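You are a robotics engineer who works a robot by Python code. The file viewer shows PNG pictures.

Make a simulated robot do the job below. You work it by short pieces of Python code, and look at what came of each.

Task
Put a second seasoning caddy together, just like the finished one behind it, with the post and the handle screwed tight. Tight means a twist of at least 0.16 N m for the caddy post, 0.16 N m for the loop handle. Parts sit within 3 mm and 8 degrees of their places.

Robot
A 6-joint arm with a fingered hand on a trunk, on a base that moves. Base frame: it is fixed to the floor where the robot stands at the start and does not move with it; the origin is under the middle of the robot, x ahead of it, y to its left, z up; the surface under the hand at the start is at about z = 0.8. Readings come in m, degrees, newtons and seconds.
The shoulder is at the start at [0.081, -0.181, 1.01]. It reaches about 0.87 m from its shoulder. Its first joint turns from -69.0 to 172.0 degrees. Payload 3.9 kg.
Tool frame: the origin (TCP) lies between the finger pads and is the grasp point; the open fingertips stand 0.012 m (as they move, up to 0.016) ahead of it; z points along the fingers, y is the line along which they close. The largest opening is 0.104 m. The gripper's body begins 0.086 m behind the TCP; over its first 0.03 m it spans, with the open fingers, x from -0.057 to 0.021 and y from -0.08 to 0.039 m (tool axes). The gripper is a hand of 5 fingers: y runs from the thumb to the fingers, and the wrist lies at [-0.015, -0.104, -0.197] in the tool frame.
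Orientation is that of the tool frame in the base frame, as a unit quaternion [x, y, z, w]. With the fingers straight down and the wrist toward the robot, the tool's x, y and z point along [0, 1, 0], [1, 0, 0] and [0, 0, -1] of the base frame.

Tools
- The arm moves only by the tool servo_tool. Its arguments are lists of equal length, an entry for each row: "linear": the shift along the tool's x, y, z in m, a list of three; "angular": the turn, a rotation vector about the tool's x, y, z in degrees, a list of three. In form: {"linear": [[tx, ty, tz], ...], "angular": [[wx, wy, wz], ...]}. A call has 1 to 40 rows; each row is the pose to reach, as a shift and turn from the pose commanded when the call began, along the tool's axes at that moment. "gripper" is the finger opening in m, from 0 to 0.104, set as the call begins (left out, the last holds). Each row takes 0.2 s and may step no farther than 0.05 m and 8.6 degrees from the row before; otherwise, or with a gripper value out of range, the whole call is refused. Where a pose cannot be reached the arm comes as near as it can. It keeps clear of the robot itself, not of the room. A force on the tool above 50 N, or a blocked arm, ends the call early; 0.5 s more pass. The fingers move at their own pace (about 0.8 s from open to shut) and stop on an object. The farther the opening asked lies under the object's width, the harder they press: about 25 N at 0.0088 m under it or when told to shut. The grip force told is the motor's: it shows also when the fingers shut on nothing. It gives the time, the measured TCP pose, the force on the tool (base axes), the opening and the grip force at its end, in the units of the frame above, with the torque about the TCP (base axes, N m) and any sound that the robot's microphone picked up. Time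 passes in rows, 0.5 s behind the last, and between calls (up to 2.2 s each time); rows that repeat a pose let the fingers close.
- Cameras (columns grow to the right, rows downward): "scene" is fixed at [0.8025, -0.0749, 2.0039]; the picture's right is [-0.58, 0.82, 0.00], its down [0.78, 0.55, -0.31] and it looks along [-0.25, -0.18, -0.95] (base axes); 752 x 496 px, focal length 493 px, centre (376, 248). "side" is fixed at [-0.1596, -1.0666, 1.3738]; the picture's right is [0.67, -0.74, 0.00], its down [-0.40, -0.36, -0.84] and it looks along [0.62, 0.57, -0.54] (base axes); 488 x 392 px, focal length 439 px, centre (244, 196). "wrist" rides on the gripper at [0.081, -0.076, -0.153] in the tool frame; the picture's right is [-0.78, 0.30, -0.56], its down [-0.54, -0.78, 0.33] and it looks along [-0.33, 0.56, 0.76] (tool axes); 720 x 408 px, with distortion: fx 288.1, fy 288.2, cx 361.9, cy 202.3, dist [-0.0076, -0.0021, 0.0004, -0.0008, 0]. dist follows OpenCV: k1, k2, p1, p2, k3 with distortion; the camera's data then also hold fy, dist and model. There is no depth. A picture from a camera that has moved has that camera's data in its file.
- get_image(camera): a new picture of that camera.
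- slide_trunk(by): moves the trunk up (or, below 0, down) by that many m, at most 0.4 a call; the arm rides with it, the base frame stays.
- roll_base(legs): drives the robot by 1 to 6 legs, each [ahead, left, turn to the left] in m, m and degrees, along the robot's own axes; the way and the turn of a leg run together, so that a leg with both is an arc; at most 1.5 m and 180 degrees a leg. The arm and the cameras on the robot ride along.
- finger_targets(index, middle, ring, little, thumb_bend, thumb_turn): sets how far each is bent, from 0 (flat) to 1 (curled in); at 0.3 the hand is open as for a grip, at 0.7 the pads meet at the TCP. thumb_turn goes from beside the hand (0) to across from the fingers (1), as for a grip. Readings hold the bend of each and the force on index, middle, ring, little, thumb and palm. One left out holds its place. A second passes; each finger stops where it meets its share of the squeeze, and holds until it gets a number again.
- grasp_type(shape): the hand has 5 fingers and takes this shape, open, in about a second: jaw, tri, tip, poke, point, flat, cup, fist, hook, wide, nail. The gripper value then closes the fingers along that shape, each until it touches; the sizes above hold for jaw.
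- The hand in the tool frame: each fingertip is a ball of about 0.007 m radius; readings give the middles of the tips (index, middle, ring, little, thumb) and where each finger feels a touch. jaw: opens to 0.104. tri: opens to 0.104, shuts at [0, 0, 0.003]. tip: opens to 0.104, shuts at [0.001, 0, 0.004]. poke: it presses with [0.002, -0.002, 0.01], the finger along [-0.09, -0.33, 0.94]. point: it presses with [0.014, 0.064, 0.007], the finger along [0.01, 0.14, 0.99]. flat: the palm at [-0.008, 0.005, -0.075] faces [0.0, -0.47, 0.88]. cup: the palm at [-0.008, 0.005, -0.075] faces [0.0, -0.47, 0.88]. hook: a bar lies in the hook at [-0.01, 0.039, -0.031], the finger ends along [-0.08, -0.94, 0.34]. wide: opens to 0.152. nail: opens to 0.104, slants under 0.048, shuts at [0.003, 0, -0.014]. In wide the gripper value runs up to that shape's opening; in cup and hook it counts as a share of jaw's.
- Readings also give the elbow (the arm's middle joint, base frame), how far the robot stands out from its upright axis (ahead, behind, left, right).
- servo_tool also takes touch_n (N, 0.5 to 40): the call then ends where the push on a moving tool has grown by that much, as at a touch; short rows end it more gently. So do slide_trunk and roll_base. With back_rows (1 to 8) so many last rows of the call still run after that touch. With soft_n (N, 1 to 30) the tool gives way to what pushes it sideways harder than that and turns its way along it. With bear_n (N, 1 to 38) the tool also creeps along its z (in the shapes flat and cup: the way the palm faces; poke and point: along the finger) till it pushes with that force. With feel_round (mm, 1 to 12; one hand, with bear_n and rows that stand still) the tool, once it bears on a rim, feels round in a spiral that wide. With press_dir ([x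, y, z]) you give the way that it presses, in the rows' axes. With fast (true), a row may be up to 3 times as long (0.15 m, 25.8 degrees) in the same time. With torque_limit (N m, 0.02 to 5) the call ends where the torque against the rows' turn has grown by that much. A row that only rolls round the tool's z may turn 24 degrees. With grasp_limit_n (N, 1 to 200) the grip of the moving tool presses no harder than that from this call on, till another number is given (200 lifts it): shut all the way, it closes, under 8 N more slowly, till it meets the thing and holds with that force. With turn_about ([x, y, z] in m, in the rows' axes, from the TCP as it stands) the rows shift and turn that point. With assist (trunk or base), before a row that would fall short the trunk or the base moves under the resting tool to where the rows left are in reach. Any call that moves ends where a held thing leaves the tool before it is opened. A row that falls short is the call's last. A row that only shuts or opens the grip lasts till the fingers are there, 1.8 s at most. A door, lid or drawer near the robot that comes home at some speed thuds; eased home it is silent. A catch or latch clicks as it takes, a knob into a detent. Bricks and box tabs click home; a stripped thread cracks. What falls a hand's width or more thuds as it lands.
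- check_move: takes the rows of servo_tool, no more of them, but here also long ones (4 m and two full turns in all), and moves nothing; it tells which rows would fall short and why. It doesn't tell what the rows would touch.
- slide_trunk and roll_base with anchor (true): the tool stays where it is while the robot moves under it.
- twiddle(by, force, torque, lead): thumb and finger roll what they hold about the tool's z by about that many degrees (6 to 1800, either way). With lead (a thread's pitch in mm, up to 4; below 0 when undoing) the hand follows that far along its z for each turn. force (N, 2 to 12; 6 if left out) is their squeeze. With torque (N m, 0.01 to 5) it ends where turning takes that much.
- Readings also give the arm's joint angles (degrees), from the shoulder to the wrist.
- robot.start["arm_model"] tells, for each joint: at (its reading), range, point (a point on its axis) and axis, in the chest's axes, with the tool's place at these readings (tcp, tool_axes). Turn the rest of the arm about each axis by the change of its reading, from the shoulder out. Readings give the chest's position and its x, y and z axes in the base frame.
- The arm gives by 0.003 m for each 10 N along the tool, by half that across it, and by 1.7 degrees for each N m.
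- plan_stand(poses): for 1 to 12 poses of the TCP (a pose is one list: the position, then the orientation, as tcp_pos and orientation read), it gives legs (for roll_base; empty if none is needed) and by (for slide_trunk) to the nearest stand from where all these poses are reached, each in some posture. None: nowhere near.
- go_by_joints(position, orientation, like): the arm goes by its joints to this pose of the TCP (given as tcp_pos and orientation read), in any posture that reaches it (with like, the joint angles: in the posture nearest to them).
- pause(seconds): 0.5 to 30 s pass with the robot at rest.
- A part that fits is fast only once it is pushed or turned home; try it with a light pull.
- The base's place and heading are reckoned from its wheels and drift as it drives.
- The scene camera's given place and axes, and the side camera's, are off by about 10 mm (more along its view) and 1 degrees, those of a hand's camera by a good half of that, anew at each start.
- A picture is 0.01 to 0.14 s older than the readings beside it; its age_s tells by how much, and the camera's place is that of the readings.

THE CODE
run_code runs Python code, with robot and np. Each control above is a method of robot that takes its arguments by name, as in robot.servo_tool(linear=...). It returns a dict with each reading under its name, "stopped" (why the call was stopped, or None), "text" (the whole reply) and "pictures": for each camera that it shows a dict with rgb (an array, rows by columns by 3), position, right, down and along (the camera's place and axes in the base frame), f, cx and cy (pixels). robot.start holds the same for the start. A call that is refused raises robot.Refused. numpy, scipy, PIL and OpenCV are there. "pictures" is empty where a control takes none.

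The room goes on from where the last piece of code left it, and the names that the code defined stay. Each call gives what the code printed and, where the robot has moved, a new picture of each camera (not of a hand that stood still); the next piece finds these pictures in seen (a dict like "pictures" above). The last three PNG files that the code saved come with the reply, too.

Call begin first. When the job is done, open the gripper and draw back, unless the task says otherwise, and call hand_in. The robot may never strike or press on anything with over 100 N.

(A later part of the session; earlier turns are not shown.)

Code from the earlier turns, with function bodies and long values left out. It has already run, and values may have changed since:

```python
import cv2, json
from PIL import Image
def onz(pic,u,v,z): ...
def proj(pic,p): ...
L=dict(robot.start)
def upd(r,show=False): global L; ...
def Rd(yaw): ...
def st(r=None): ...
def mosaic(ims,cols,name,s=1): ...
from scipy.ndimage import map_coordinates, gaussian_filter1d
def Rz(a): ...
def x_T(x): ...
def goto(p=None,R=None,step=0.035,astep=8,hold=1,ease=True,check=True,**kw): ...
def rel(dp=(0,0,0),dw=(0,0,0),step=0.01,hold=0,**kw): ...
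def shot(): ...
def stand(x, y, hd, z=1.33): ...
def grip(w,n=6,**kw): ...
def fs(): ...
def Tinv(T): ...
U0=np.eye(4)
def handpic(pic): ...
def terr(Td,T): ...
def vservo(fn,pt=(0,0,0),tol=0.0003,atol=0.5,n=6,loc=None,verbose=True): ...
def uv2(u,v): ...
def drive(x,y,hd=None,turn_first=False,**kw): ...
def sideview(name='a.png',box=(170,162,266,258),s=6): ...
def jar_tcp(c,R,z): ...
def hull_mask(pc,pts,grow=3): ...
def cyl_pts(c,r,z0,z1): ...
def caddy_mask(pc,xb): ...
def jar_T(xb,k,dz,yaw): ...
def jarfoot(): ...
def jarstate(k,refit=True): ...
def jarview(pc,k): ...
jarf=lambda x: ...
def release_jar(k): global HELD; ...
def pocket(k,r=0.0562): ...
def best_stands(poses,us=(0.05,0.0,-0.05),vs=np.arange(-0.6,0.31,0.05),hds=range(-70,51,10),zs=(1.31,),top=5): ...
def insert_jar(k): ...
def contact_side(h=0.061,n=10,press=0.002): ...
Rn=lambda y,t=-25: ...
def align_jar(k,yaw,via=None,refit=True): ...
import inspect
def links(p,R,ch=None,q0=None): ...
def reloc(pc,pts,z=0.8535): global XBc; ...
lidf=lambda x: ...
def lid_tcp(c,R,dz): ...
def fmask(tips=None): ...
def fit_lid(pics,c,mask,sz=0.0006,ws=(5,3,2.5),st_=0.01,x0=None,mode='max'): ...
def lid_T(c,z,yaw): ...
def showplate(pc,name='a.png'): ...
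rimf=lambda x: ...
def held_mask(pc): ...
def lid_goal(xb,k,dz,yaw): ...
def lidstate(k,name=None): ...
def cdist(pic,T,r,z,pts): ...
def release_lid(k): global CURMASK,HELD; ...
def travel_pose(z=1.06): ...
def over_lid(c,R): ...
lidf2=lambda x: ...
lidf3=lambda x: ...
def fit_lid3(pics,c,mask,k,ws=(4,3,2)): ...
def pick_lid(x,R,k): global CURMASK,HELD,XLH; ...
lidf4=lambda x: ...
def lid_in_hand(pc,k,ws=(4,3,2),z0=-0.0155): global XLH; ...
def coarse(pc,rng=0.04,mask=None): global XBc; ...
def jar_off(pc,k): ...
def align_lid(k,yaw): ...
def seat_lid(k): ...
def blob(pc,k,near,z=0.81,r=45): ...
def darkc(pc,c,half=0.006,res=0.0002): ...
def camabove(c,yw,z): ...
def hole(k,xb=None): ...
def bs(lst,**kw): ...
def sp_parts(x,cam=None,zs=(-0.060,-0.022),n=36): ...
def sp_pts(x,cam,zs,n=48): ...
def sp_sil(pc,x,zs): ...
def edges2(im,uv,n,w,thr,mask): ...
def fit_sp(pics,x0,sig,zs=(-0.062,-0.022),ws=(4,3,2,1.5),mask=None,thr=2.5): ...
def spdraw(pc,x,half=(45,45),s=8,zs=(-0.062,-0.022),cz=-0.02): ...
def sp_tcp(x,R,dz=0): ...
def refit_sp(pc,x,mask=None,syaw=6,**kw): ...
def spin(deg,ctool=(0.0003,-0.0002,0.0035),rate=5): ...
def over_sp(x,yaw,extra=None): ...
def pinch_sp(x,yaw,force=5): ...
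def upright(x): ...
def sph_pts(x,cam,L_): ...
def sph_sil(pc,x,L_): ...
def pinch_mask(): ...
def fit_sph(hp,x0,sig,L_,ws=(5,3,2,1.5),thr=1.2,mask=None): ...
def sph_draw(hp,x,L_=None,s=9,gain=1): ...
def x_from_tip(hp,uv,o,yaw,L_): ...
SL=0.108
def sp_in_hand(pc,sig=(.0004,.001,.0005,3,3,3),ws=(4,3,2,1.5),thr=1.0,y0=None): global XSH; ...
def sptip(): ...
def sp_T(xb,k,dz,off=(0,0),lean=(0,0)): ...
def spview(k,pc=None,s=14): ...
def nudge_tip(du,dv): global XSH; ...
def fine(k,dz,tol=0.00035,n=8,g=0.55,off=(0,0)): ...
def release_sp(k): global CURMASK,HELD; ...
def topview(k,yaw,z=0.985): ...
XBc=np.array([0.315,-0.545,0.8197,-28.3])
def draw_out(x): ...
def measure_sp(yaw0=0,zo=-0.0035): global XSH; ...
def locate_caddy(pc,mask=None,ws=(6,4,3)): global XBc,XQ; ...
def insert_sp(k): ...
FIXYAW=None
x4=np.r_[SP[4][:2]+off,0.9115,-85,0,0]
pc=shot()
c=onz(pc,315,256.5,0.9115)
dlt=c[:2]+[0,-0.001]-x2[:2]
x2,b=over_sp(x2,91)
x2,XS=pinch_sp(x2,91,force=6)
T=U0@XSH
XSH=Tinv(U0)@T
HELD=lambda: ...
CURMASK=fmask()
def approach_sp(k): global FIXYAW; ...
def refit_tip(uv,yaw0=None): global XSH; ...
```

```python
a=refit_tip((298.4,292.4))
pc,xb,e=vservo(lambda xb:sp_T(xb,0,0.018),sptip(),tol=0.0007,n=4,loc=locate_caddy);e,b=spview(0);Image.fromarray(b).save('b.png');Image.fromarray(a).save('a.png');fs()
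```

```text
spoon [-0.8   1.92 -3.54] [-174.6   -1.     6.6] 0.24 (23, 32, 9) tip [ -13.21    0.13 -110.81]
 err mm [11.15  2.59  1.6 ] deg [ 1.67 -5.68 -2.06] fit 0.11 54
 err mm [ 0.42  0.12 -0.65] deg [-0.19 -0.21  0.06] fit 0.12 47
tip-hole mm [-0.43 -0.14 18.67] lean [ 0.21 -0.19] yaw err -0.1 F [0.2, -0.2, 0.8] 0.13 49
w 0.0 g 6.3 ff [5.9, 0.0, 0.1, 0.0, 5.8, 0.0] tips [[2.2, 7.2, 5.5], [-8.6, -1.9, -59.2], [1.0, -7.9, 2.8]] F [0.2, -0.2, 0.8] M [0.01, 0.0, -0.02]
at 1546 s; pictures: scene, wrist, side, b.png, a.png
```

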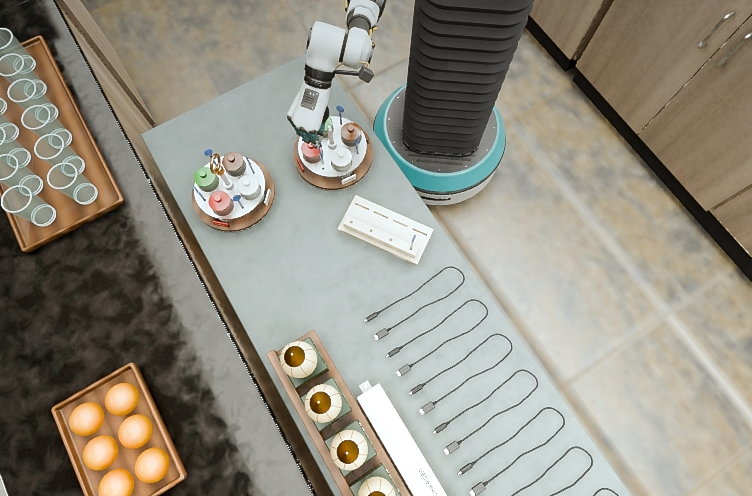

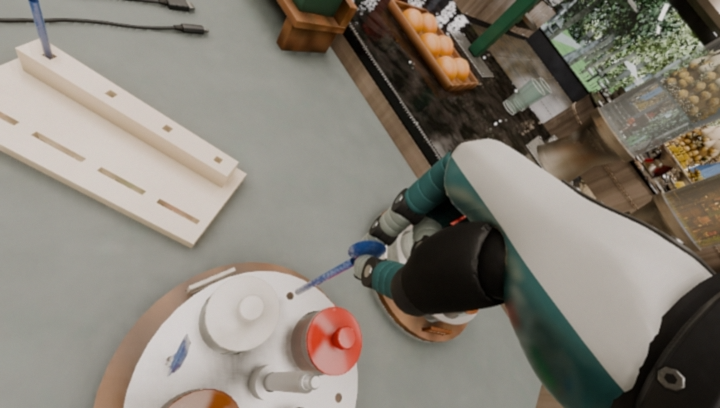

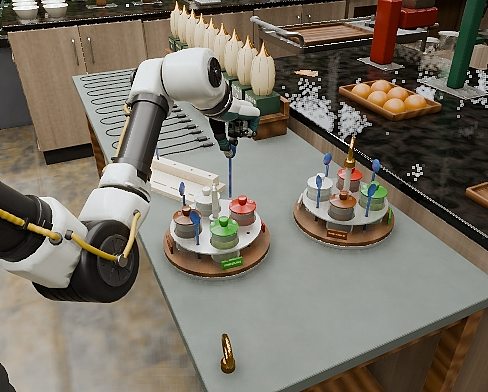

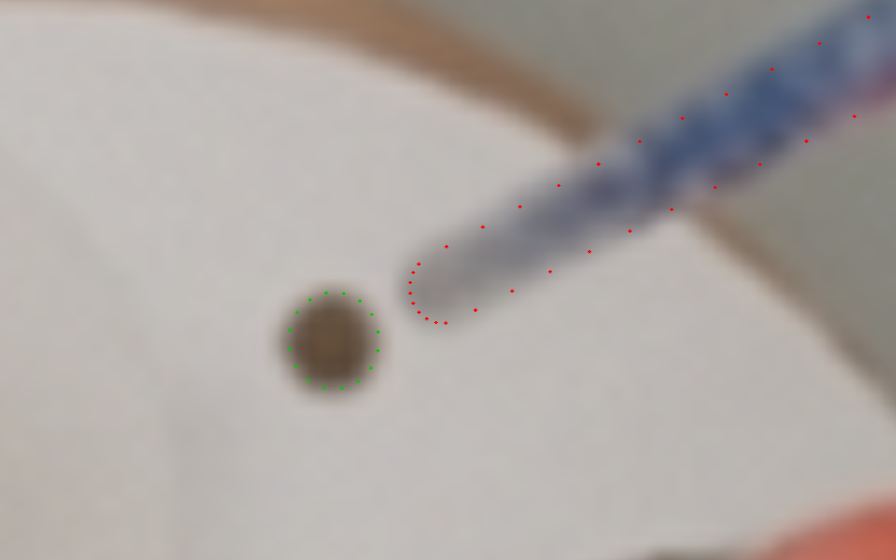

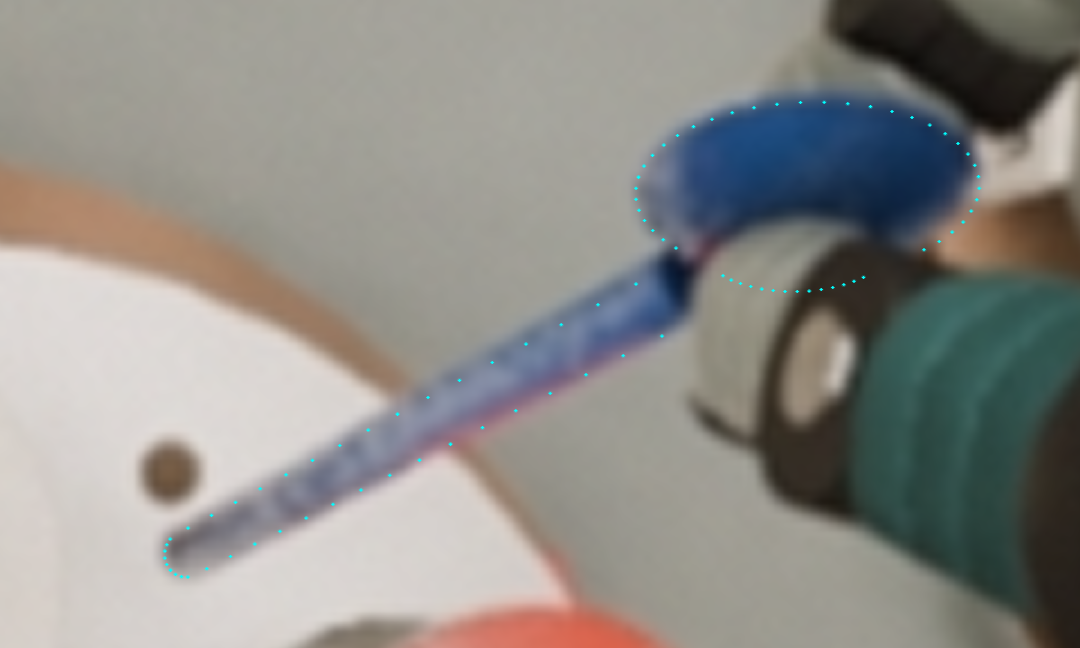

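```python
import re
src=inspect.getsource(locate_caddy).replace('k<35','k<22');exec(src)
e=insert_sp(0)
```

```text
e [ 1.07 -0.45 -5.67]
  e [-0.37 -0.13 -2.69]
  e [-0.38  0.36 -0.43]
  e [ 0.46 -0.58 -0.61]
  e [-0.19  0.67  0.46]
  e [ 0.38 -0.03  0.41]
  e [ 0.44  0.07 -0.49]
  e [-0.43 -0.13  0.44]
Traceback (most recent call last):
  File "code200", line 3, in <module>
    e=insert_sp(0)
  File "code193", line 3, in insert_sp
    if not fine(k,0.0025):raise Bad('not centred')
                          ^^^^^^^^^^^^^^^^^^^^^^^^
Bad: not centred
at 1553 s; pictures: scene, wrist, side
```

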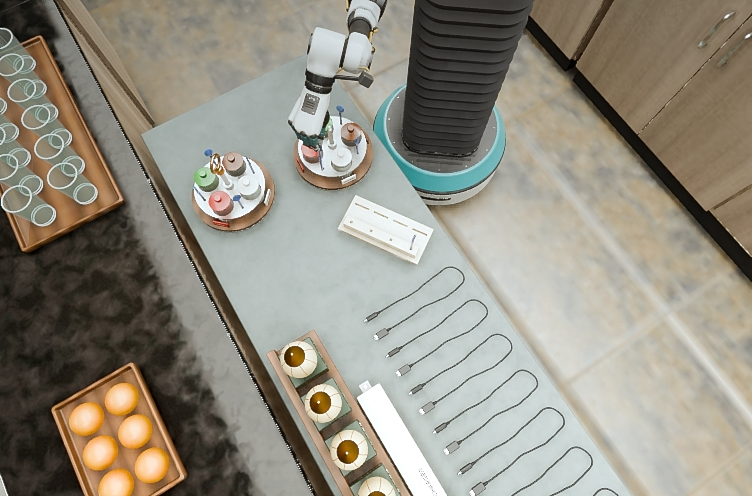

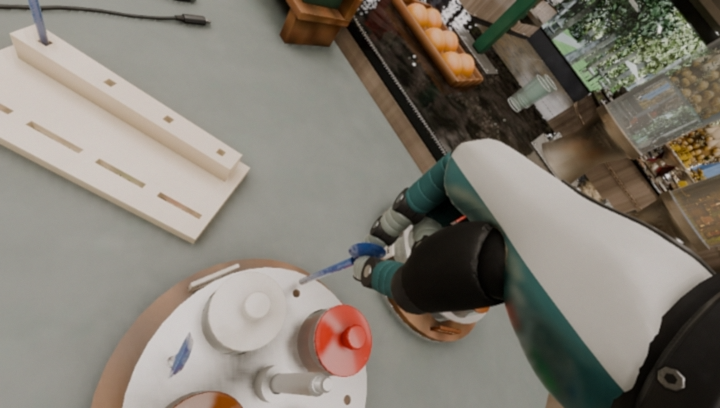

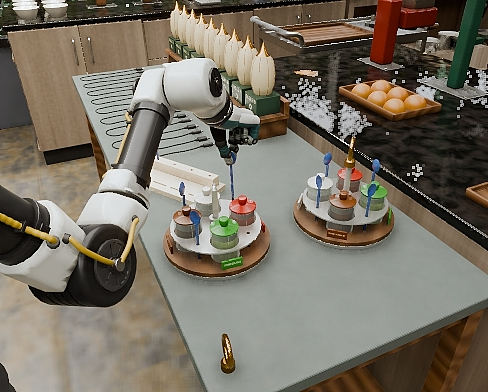

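```python
rel([0,0,0.012],step=0.004,hold=1);ims=[]
for i in range(8):
    upd(robot.pause(seconds=1.0));pc=shot();fs();ims.append(cv2.resize(pc['rgb'][235:305,280:400],None,fx=3,fy=3,interpolation=cv2.INTER_CUBIC))
mosaic(ims,4,'a.png')
```

```text
w 0.0 g 5.6 ff [6.1, 0.0, 0.1, 0.0, 6.1, 0.1] tips [[2.5, 7.5, 4.4], [-8.6, -1.9, -59.2], [1.0, -7.9, 2.8]] F [0.0, 0.4, -1.6] M [-0.02, 0.0, -0.02]
w 0.0018 g 6.7 ff [6.0, 0.0, 0.0, 0.0, 5.8, 0.0] tips [[1.4, 6.4, 4.8], [-8.6, -1.9, -59.2], [-0.2, -7.8, 2.3]] F [-0.1, -0.5, 0.4] M [0.01, 0.02, 0.03]
w 0.0018 g 5.7 ff [5.9, 0.0, 0.1, 0.1, 5.9, 0.0] tips [[1.4, 6.4, 4.8], [-8.6, -1.9, -59.2], [-0.2, -7.8, 2.3]] F [-0.1, 0.3, 0.5] M [0.0, -0.01, -0.01]
w 0.0018 g 6.4 ff [5.9, 0.0, 0.1, 0.0, 5.9, 0.0] tips [[1.4, 6.4, 4.8], [-8.6, -1.9, -59.2], [-0.2, -7.8, 2.3]] F [-0.4, -0.1, -0.3] M [0.0, -0.01, 0.01]
w 0.0018 g 6.0 ff [6.1, 0.0, 0.0, 0.0, 5.9, 0.1] tips [[1.4, 6.4, 4.8], [-8.6, -1.9, -59.2], [-0.2, -7.8, 2.3]] F [-0.6, -0.2, -0.2] M [-0.03, 0.01, 0.04]
w 0.0006 g 5.8 ff [5.7, 0.0, 0.0, 0.1, 5.7, 0.1] tips [[1.4, 6.6, 4.4], [-8.6, -1.9, -59.2], [-0.5, -8.2, 2.9]] F [-0.2, 0.1, -1.5] M [0.02, 0.0, -0.01]
w 0.0003 g 6.2 ff [5.8, 0.0, 0.0, 0.1, 5.8, 0.0] tips [[1.4, 6.6, 4.4], [-8.6, -1.9, -59.2], [0.1, -8.2, 3.6]] F [0.2, -1.1, 0.0] M [-0.01, -0.02, 0.01]
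w 0.0003 g 6.5 ff [5.8, 0.0, 0.0, 0.0, 6.0, 0.1] tips [[1.4, 6.6, 4.4], [-8.6, -1.9, -59.2], [0.1, -8.2, 3.6]] F [0.7, 1.2, -0.2] M [-0.02, -0.02, 0.0]
at 1562 s; pictures: scene, wrist, side, a.png
```

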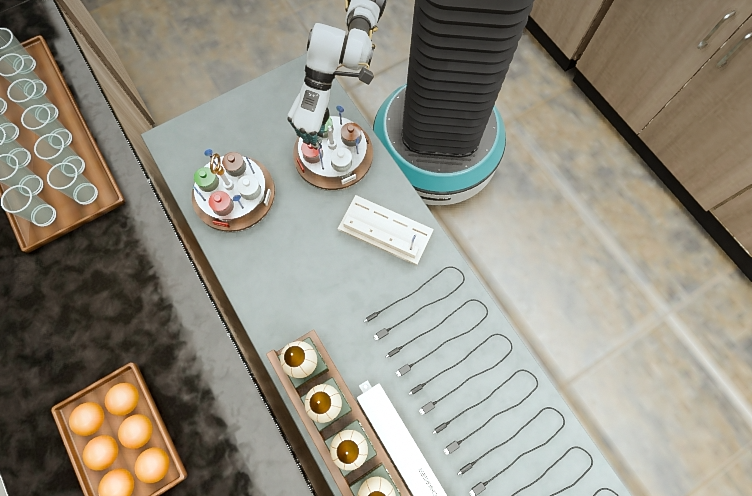

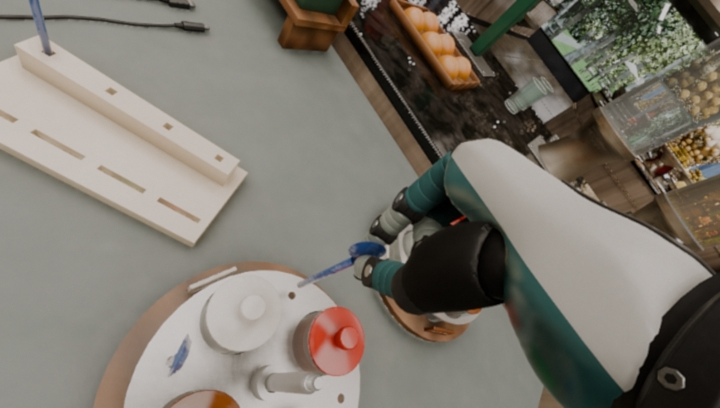

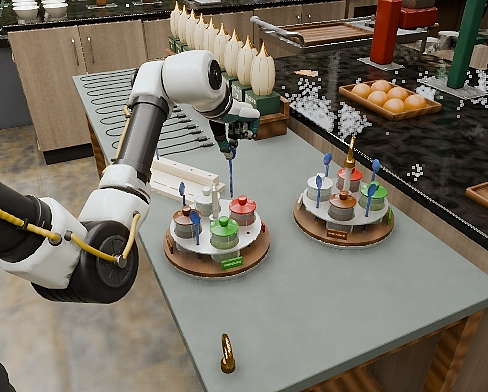

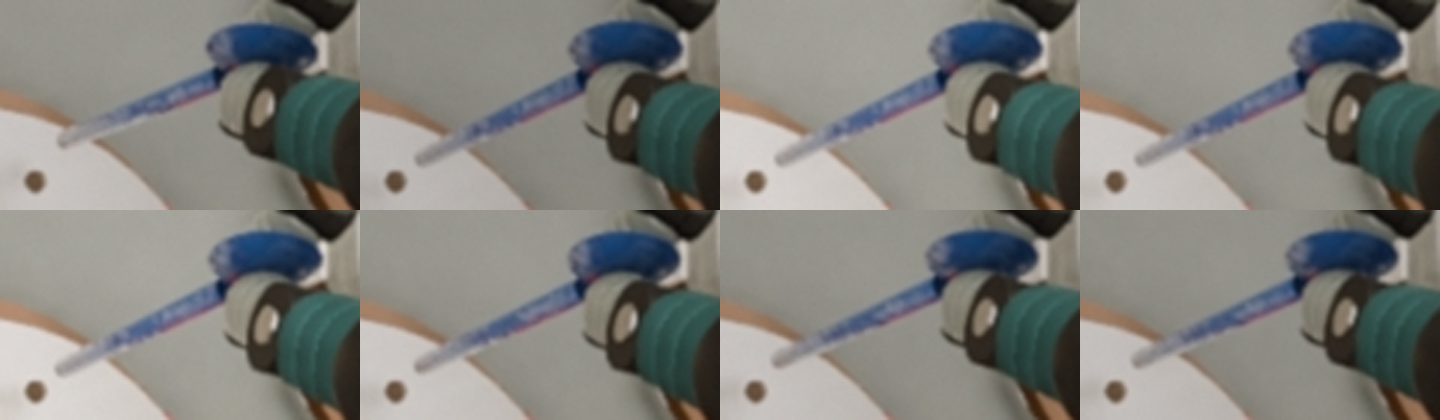

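```python
def find_tip(pc):
    im=cv2.GaussianBlur(pc['rgb'].astype(np.float32),(0,0),0.6);hp=handpic(pc);T=U0@XSH;nk=proj(hp,(T@[0,0,-0.012,1])[:3])[0];best=[]
    g=im[...,2]-im[...,0];s=np.arange(14,46,1.0)
    def sm(A,P_):return cv2.remap(A,P_[None,:,0].astype(np.float32),P_[None,:,1].astype(np.float32),cv2.INTER_LINEAR)[0]
    for a in np.radians(np.arange(5,40,0.4)):
        d=np.array([-np.cos(a),np.sin(a)]);n=np.array([d[1],-d[0]]);P_=nk+s[:,None]*d;best.append((sum(sm(g,P_+n*o).mean() for o in(-1.5,0,1.5)),a))
    a=max(best)[1];d=np.array([-np.cos(a),np.sin(a)]);n=np.array([d[1],-d[0]]);s=np.arange(52,76,0.25);P_=nk+s[:,None]*d;Y=im.mean(2)
    c=(sm(Y,P_+n*4.5)+sm(Y,P_-n*4.5))/2-(sm(Y,P_)+sm(Y,P_+n)+sm(Y,P_-n))/3
    L0=np.linalg.norm(proj(hp,(T@[0,0,-SL,1])[:3])[0]-nk)+2.3;w=np.abs(s-L0)<5;dc=np.gradient(gaussian_filter1d(c,2));j=np.argmin(np.where(w,dc,9))
    return nk+(s[j]-2.3)*d
def track(pc=None,verbose=True):
    global XSH
    pc=pc or shot();hp=handpic(pc);T=U0@XSH;uv=find_tip(pc);yw=np.degrees(np.arctan2(T[1,0],T[0,0]))
    x0=x_from_tip(hp,uv,T[:3,3],yw,SL);x,m,k=fit_sph(hp,x0,[.0003,.0006,.0002,1,2,2],SL,ws=(2,1.5));XSH=Tinv(U0)@x_T(x)
    if verbose:print('uv',uv.round(1),'spoon',(x[:3]*1000).round(2),x[3:].round(1),m,k,'tip',((x_T(x)@[0,0,-SL,1])[:3]*1000).round(2))
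    return pc,sph_draw(hp,x,s=4)
grip(0.0,n=5,grasp_limit_n=9);ims=[]
for i in range(9):
    upd(robot.pause(seconds=1.0));pc,a=track();ims.append(a)
fs();mosaic(ims,3,'a.png')
```

```text
uv [292.5 286.2] spoon [-0.59  2.27 -3.53] [-174.3    1.4    5.8] 0.3 (22, 27, 5) tip [ -11.48    4.95 -110.94]
uv [293.7 287.3] spoon [-0.38  2.29 -3.49] [-173.8    1.8    6.9] 0.29 (21, 31, 8) tip [ -13.31    5.68 -110.66]
uv [293.8 287.7] spoon [-0.23  2.22 -3.47] [-173.5    1.6    7. ] 0.25 (21, 32, 7) tip [ -13.4     5.21 -110.62]
uv [292.4 286.3] spoon [-0.27  2.36 -3.49] [-173.4    2.1    6.5] 0.29 (21, 30, 9) tip [ -12.47    6.34 -110.72]
uv [293.1 286.6] spoon [-0.24  2.5  -3.49] [-173.2    1.7    6.3] 0.24 (21, 32, 6) tip [ -12.09    5.77 -110.79]
uv [293.5 286.8] spoon [-0.34  2.48 -3.51] [-173.2    1.3    5.8] 0.27 (22, 32, 6) tip [ -11.17    4.99 -110.94]
uv [293.  286.6] spoon [-0.41  2.42 -3.52] [-173.3    1.5    5.8] 0.25 (21, 32, 9) tip [ -11.31    5.3  -110.93]
uv [293.2 286.6] spoon [-0.44  2.42 -3.53] [-173.4    1.6    5.9] 0.26 (21, 32, 7) tip [ -11.58    5.52 -110.91]
uv [293.1 286.7] spoon [-0.47  2.46 -3.53] [-173.5    1.6    5.8] 0.26 (22, 32, 8) tip [ -11.48    5.39 -110.93]
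w 0.0003 g 8.5 ff [8.4, 0.0, 0.0, 0.1, 8.4, 0.0] tips [[2.0, 6.4, 4.2], [-8.6, -1.9, -59.2], [0.1, -8.2, 3.6]] F [-0.1, 0.4, -0.4] M [0.01, -0.04, -0.03]
at 1572 s; pictures: scene, wrist, side, a.png
```

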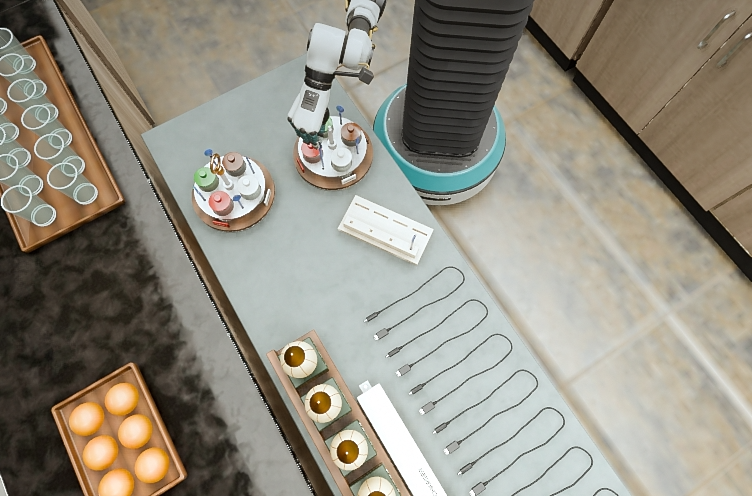

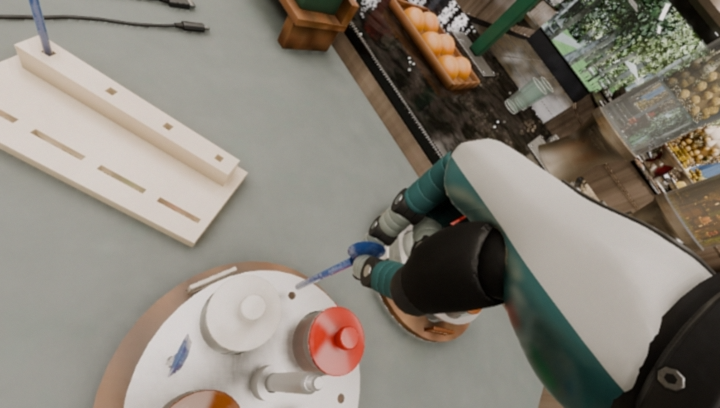

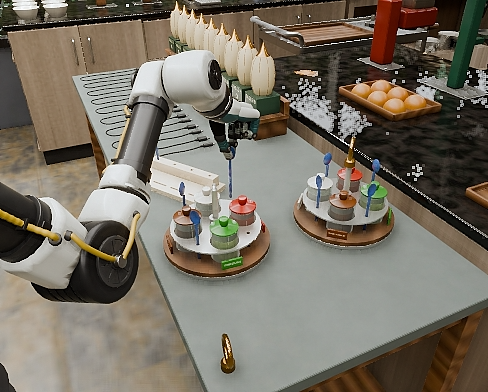

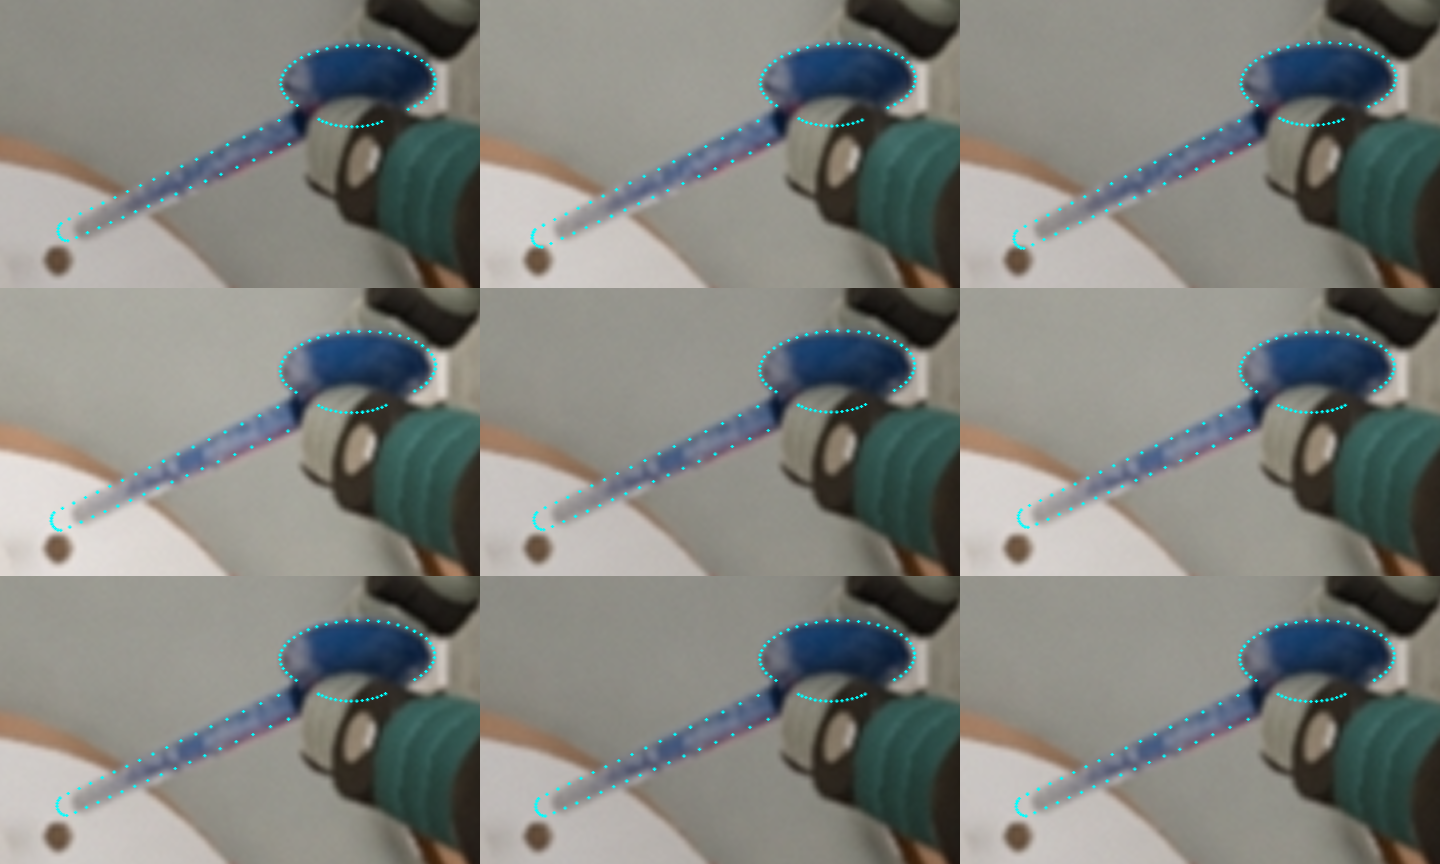

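```python
def find_tip(pc):
    im=cv2.GaussianBlur(pc['rgb'].astype(np.float32),(0,0),0.6);hp=handpic(pc);T=U0@XSH;nk=proj(hp,(T@[0,0,-0.012,1])[:3])[0];best=[]
    g=im[...,2]-im[...,0];s=np.arange(14,46,1.0)
    def sm(A,P_):return cv2.remap(A,P_[None,:,0].astype(np.float32),P_[None,:,1].astype(np.float32),cv2.INTER_LINEAR)[0]
    for a in np.radians(np.arange(5,40,0.4)):
        d=np.array([-np.cos(a),np.sin(a)]);n=np.array([d[1],-d[0]]);P_=nk+s[:,None]*d;best.append((sum(sm(g,P_+n*o).mean() for o in(-1.5,0,1.5)),a))
    a=max(best)[1];d=np.array([-np.cos(a),np.sin(a)]);n=np.array([d[1],-d[0]]);s=np.arange(50,80,0.25);P_=nk+s[:,None]*d;Y=im.mean(2)
    c=(sm(Y,P_)+sm(Y,P_+n)+sm(Y,P_-n))/3;dc=np.gradient(gaussian_filter1d(c,2))
    L0=np.linalg.norm(np.array([298.5,286.5])-nk)+2.3;w=np.abs(s-L0)<4.5;j=np.argmax(np.where(w,dc,-9))
    return nk+(s[j]-2.3)*d
ims=[]
for i in range(6):
    pc,a=track();ims.append(a);xb,m,n=locate_caddy(pc,CURMASK);Td=sp_T(xb,0,0.018);dp,dw=terr(Td,pc['T']);e=(Td@np.r_[sptip(),1]-pc['T']@np.r_[sptip(),1])[:3];print('  e',(e*1000).round(2),dw.round(1))
    if np.linalg.norm(dw)>1:rel(dp,dw,step=0.006,hold=2)
    else:rel(e*0.6,hold=2)
mosaic(ims,3,'a.png')
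```

```text
uv [296.7 285.1] spoon [-0.5   2.6  -3.55] [-173.5   -0.1    4.4] 0.27 (23, 32, 9) tip [  -8.79    2.49 -111.23]
  e [-3.66 -3.39  3.01] [-1.5  1.7 -1.1]
uv [296.8 285. ] spoon [-0.3   2.88 -3.53] [-172.9   -0.3    4.6] 0.31 (20, 32, 9) tip [  -8.95    2.33 -111.18]
  e [-0.92  0.51  0.03] [ 0.4  0.1 -0.7]
uv [297.  285.4] spoon [-0.11  3.03 -3.5 ] [-172.6   -0.4    4.8] 0.32 (18, 32, 9) tip [  -9.07    2.25 -111.13]
  e [-0.15  0.16 -0.15] [ 0.5 -0.  -1.1]
uv [297.1 285.5] spoon [ 0.    3.01 -3.48] [-172.3   -0.5    4.8] 0.33 (16, 32, 9) tip [  -9.11    2.16 -111.1 ]
  e [ 0.77  1.19 -0.28] [ 0.5 -0.1 -0.3]
uv [297.  285.5] spoon [ 0.12  2.89 -3.46] [-172.    -0.3    4.9] 0.33 (19, 32, 9) tip [  -9.1     2.24 -111.06]
  e [ 0.01  0.68 -0.3 ] [ 0.4 -0.3 -0.7]
uv [297.2 285.4] spoon [ 0.14  2.69 -3.45] [-171.6   -0.2    4.9] 0.31 (20, 32, 9) tip [  -9.07    2.27 -111.05]
  e [-0.    0.63 -0.32] [ 0.3 -0.3 -1.1]
at 1576 s; pictures: scene, wrist, side, a.png
```

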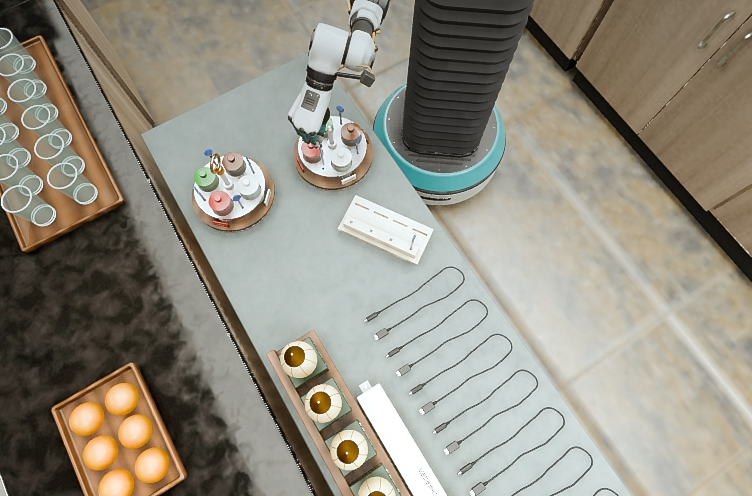

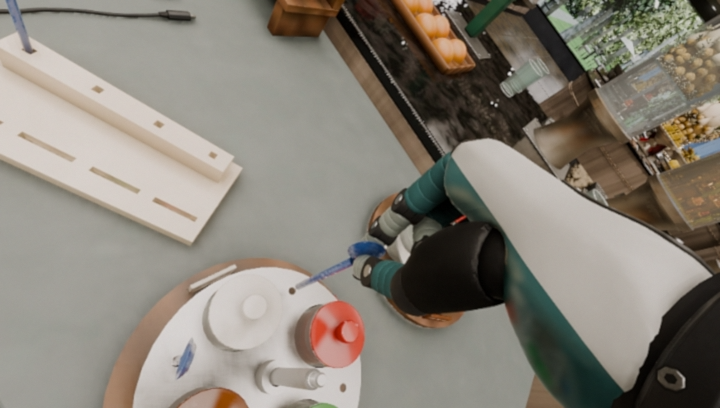

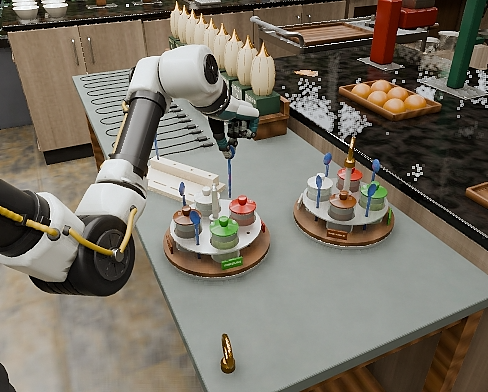

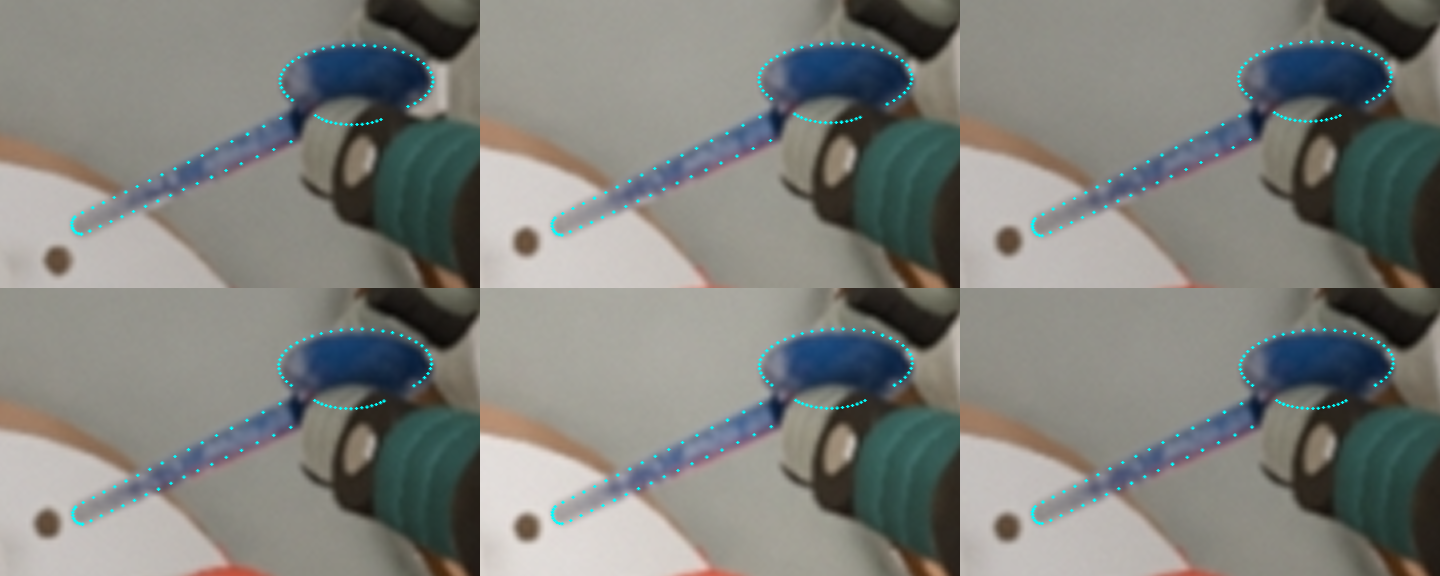

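```python
def swing(pc):
    hp=handpic(pc);T=U0@XSH;nk=proj(hp,(T@[0,0,-0.012,1])[:3])[0];tp=proj(hp,(T@[0,0,-SL,1])[:3])[0];u=find_tip(pc);a=(tp-nk)/np.linalg.norm(tp-nk);b=(u-nk)/np.linalg.norm(u-nk);return (a[0]*b[1]-a[1]*b[0])*np.linalg.norm(tp-nk)
def insert_sp(k):
    s0=swing(shot())
    rel([0,0,-0.014],step=0.003,hold=1,touch_n=1.2)
    ok=fine(k,0.003,tol=0.00048);pc=shot();s1=swing(pc);print('swing px',s0,s1);e,a=spview(k,pc);ims=[a]
    if not ok or abs(s1-s0)>0.9:mosaic(ims,1,'a.png');return e
    r=rel([0,0,-0.010],step=0.001,touch_n=0.9);e,b=spview(k);ims.append(b)
    if not r['stopped']:
        r=rel([0,0,-0.0225],step=0.002,touch_n=1.2)
        if not r['stopped']:
            fine(k,-0.030,tol=0.0006,off=(0,-0.0003),n=3);r=rel([0,0,-0.017],step=0.0008,touch_n=0.9)
        e,c=spview(k);ims.append(c)
    mosaic(ims,2,'a.png',0.7);fs();sideview('b.png',(160,150,280,280),6);return e
e=insert_sp(0)
```

```text
e [-0.14 -1.96 -0.63]
  e [ 0.08 -0.22  0.36]
swing px 1.1207478869330407 -0.6643368237447059
tip-hole mm [-0.07  0.23  2.66] lean [ 0.24 -0.42] yaw err 0.0 F [0.3, 0.4, 0.3] 0.09 46
at 1578 s; pictures: scene, wrist, side, a.png
```

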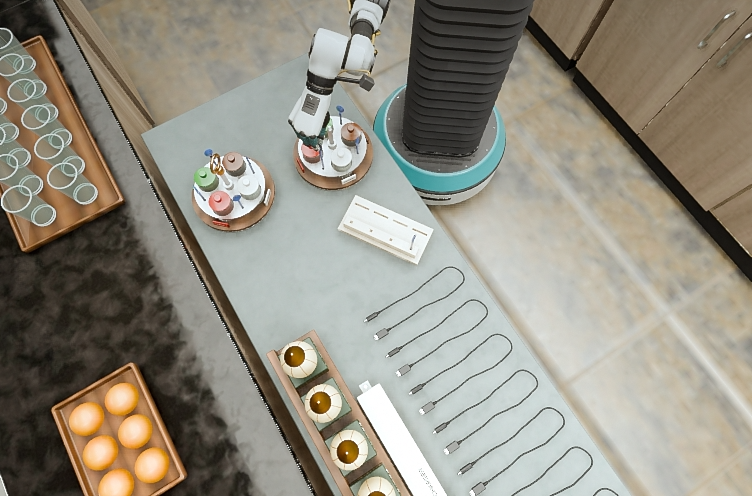

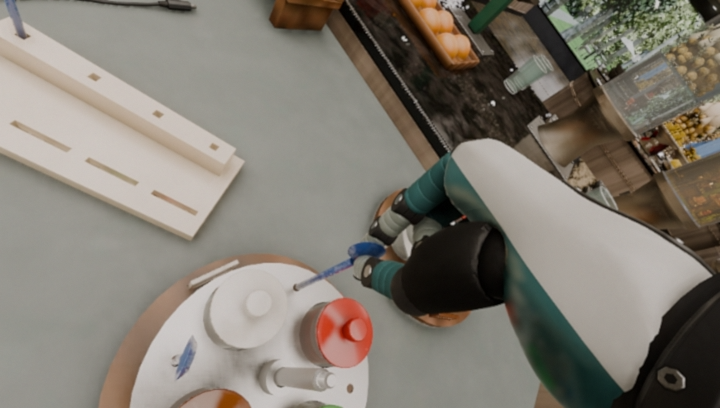

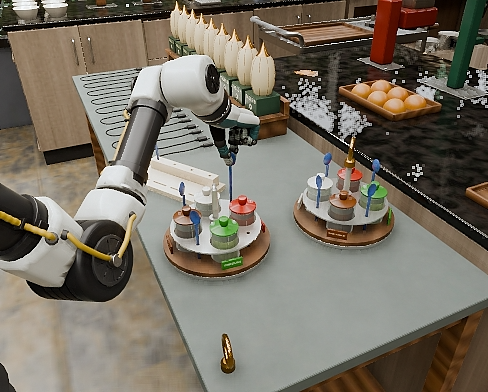

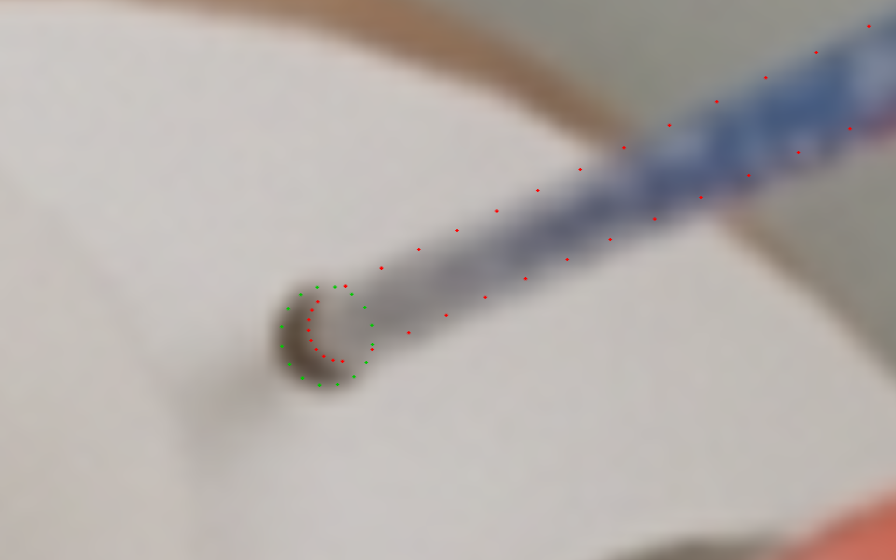

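```python
nudge_tip(0.65,0.4)
def finish_sp(k):
    ok=fine(k,0.003,tol=0.00048);e,a=spview(k);ims=[a]
    r=rel([0,0,-0.010],step=0.001,touch_n=0.9);e,b=spview(k);ims.append(b)
    if not r['stopped']:
        r=rel([0,0,-0.0225],step=0.002,touch_n=1.2)
        if not r['stopped']:
            fine(k,-0.030,tol=0.0006,off=(0,-0.0003),n=3);r=rel([0,0,-0.017],step=0.0008,touch_n=0.9)
        e,c=spview(k);ims.append(c)
    mosaic(ims,2,'a.png',0.7);fs();sideview('b.png',(160,150,280,280),6);return e
e=finish_sp(0)
```

```text
tip [  -9.1353    1.5503 -111.0439]
  e [0.02 0.49 0.36]
  e [0.09 0.36 0.29]
tip-hole mm [-0.1  -0.36  2.72] lean [ 0.22 -0.04] yaw err 0.0 F [0.0, 0.2, -0.1] 0.11 46
tip-hole mm [-0.84 -0.28 -7.49] lean [0.25 0.02] yaw err 0.1 F [-0.5, -0.7, -0.6] 0.08 45
  e [ 0.37 -0.03 -0.89]
STOPPED: stopped in row 22: the force on the tool changed by as much as was asked; the commanded pose now lies on the row's line, as far along as the tool got
tip-hole mm [ -0.89  -0.26 -45.57] lean [0.2  0.02] yaw err 0.0 F [0.6, 0.2, 0.0] 0.1 32
w 0.0003 g 9.6 ff [9.2, 0.0, 0.1, 0.0, 9.1, 0.0] tips [[1.2, 5.7, 3.6], [-8.6, -1.9, -59.2], [0.2, -8.1, 3.1]] F [0.6, 0.2, 0.0] M [0.01, -0.02, -0.01]
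at 1589 s; pictures: scene, wrist, side, a.png, b.png
```

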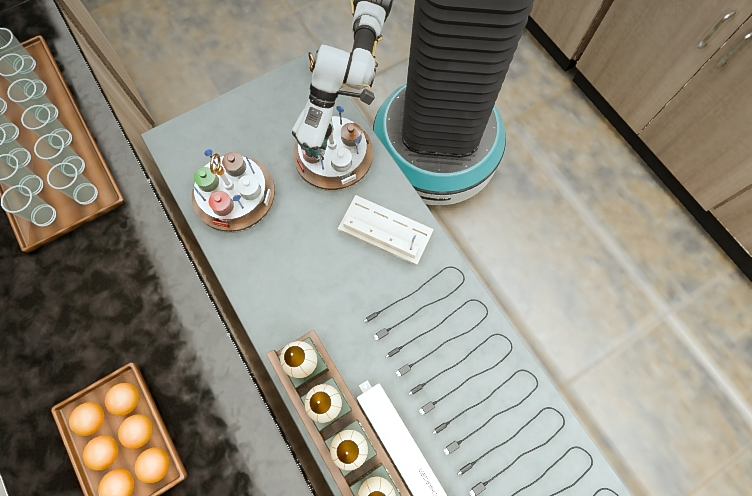

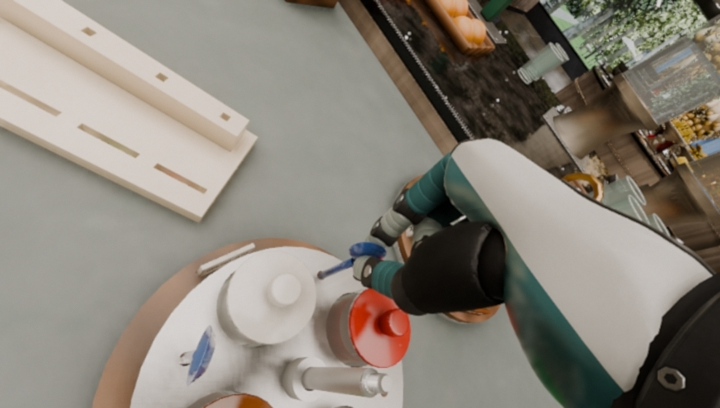

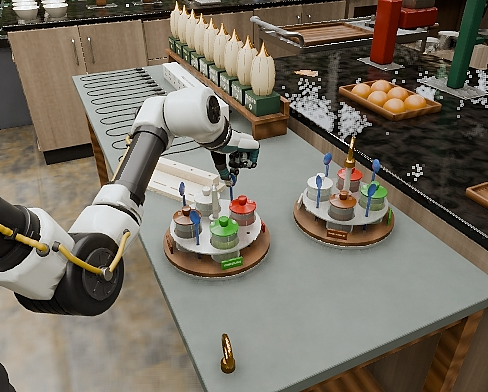

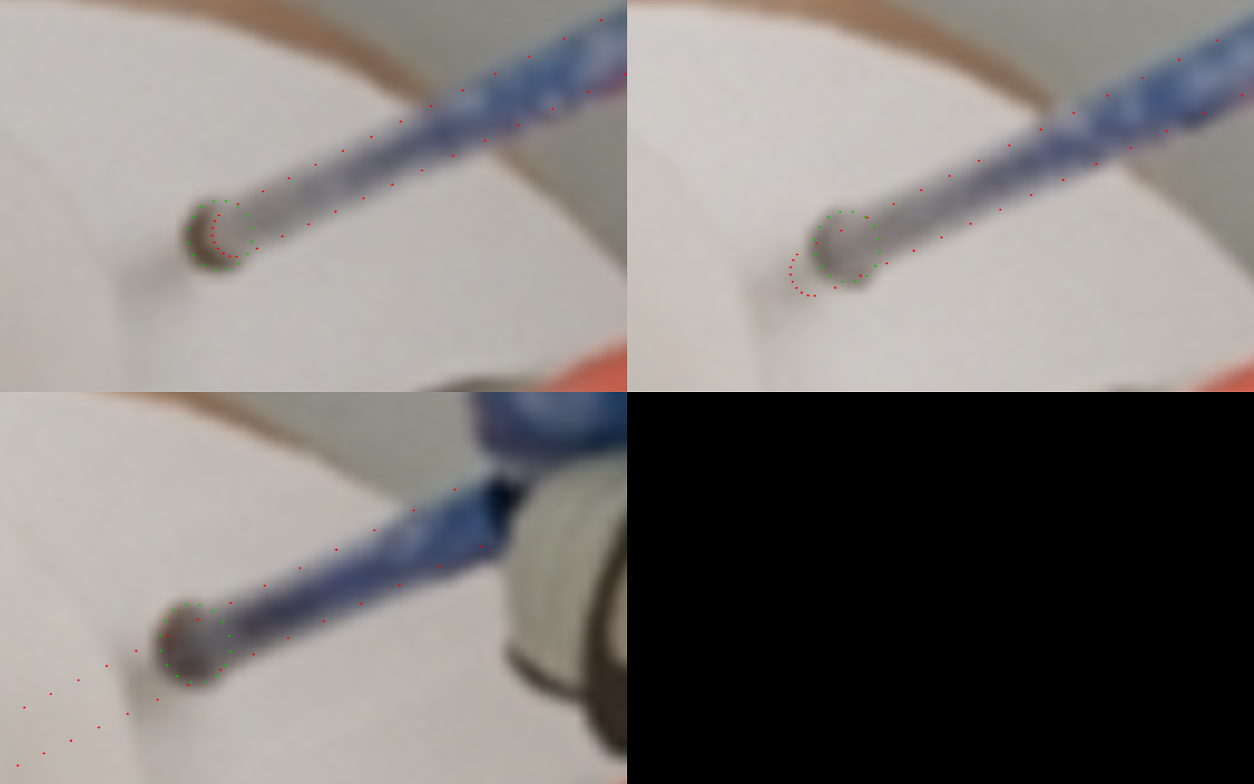

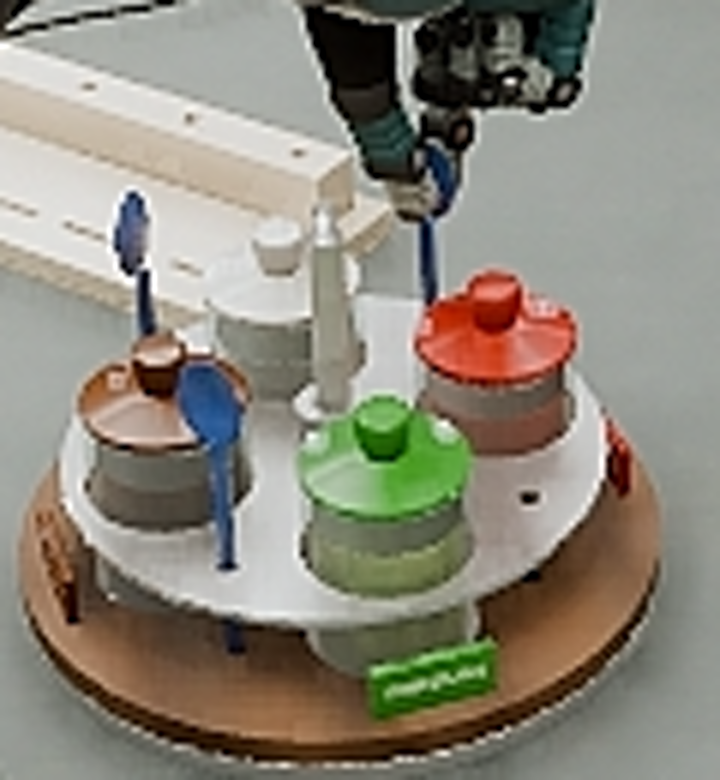

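```python
a=release_sp(0);b=topview(0,17,1.0);mosaic([np.hstack([a,b[:480,:480]])],1,'a.png')
```

```text
spoon rel [ -1.1  -1.9 100.1] z 0.9198 yaw err 11.3 [0.9 1.1] 0.31 135
[  0.3202  -0.5311   0.8189 -27.8978] 0.13484987142335875 24
at 1597 s; pictures: scene, wrist, side, a.png
```

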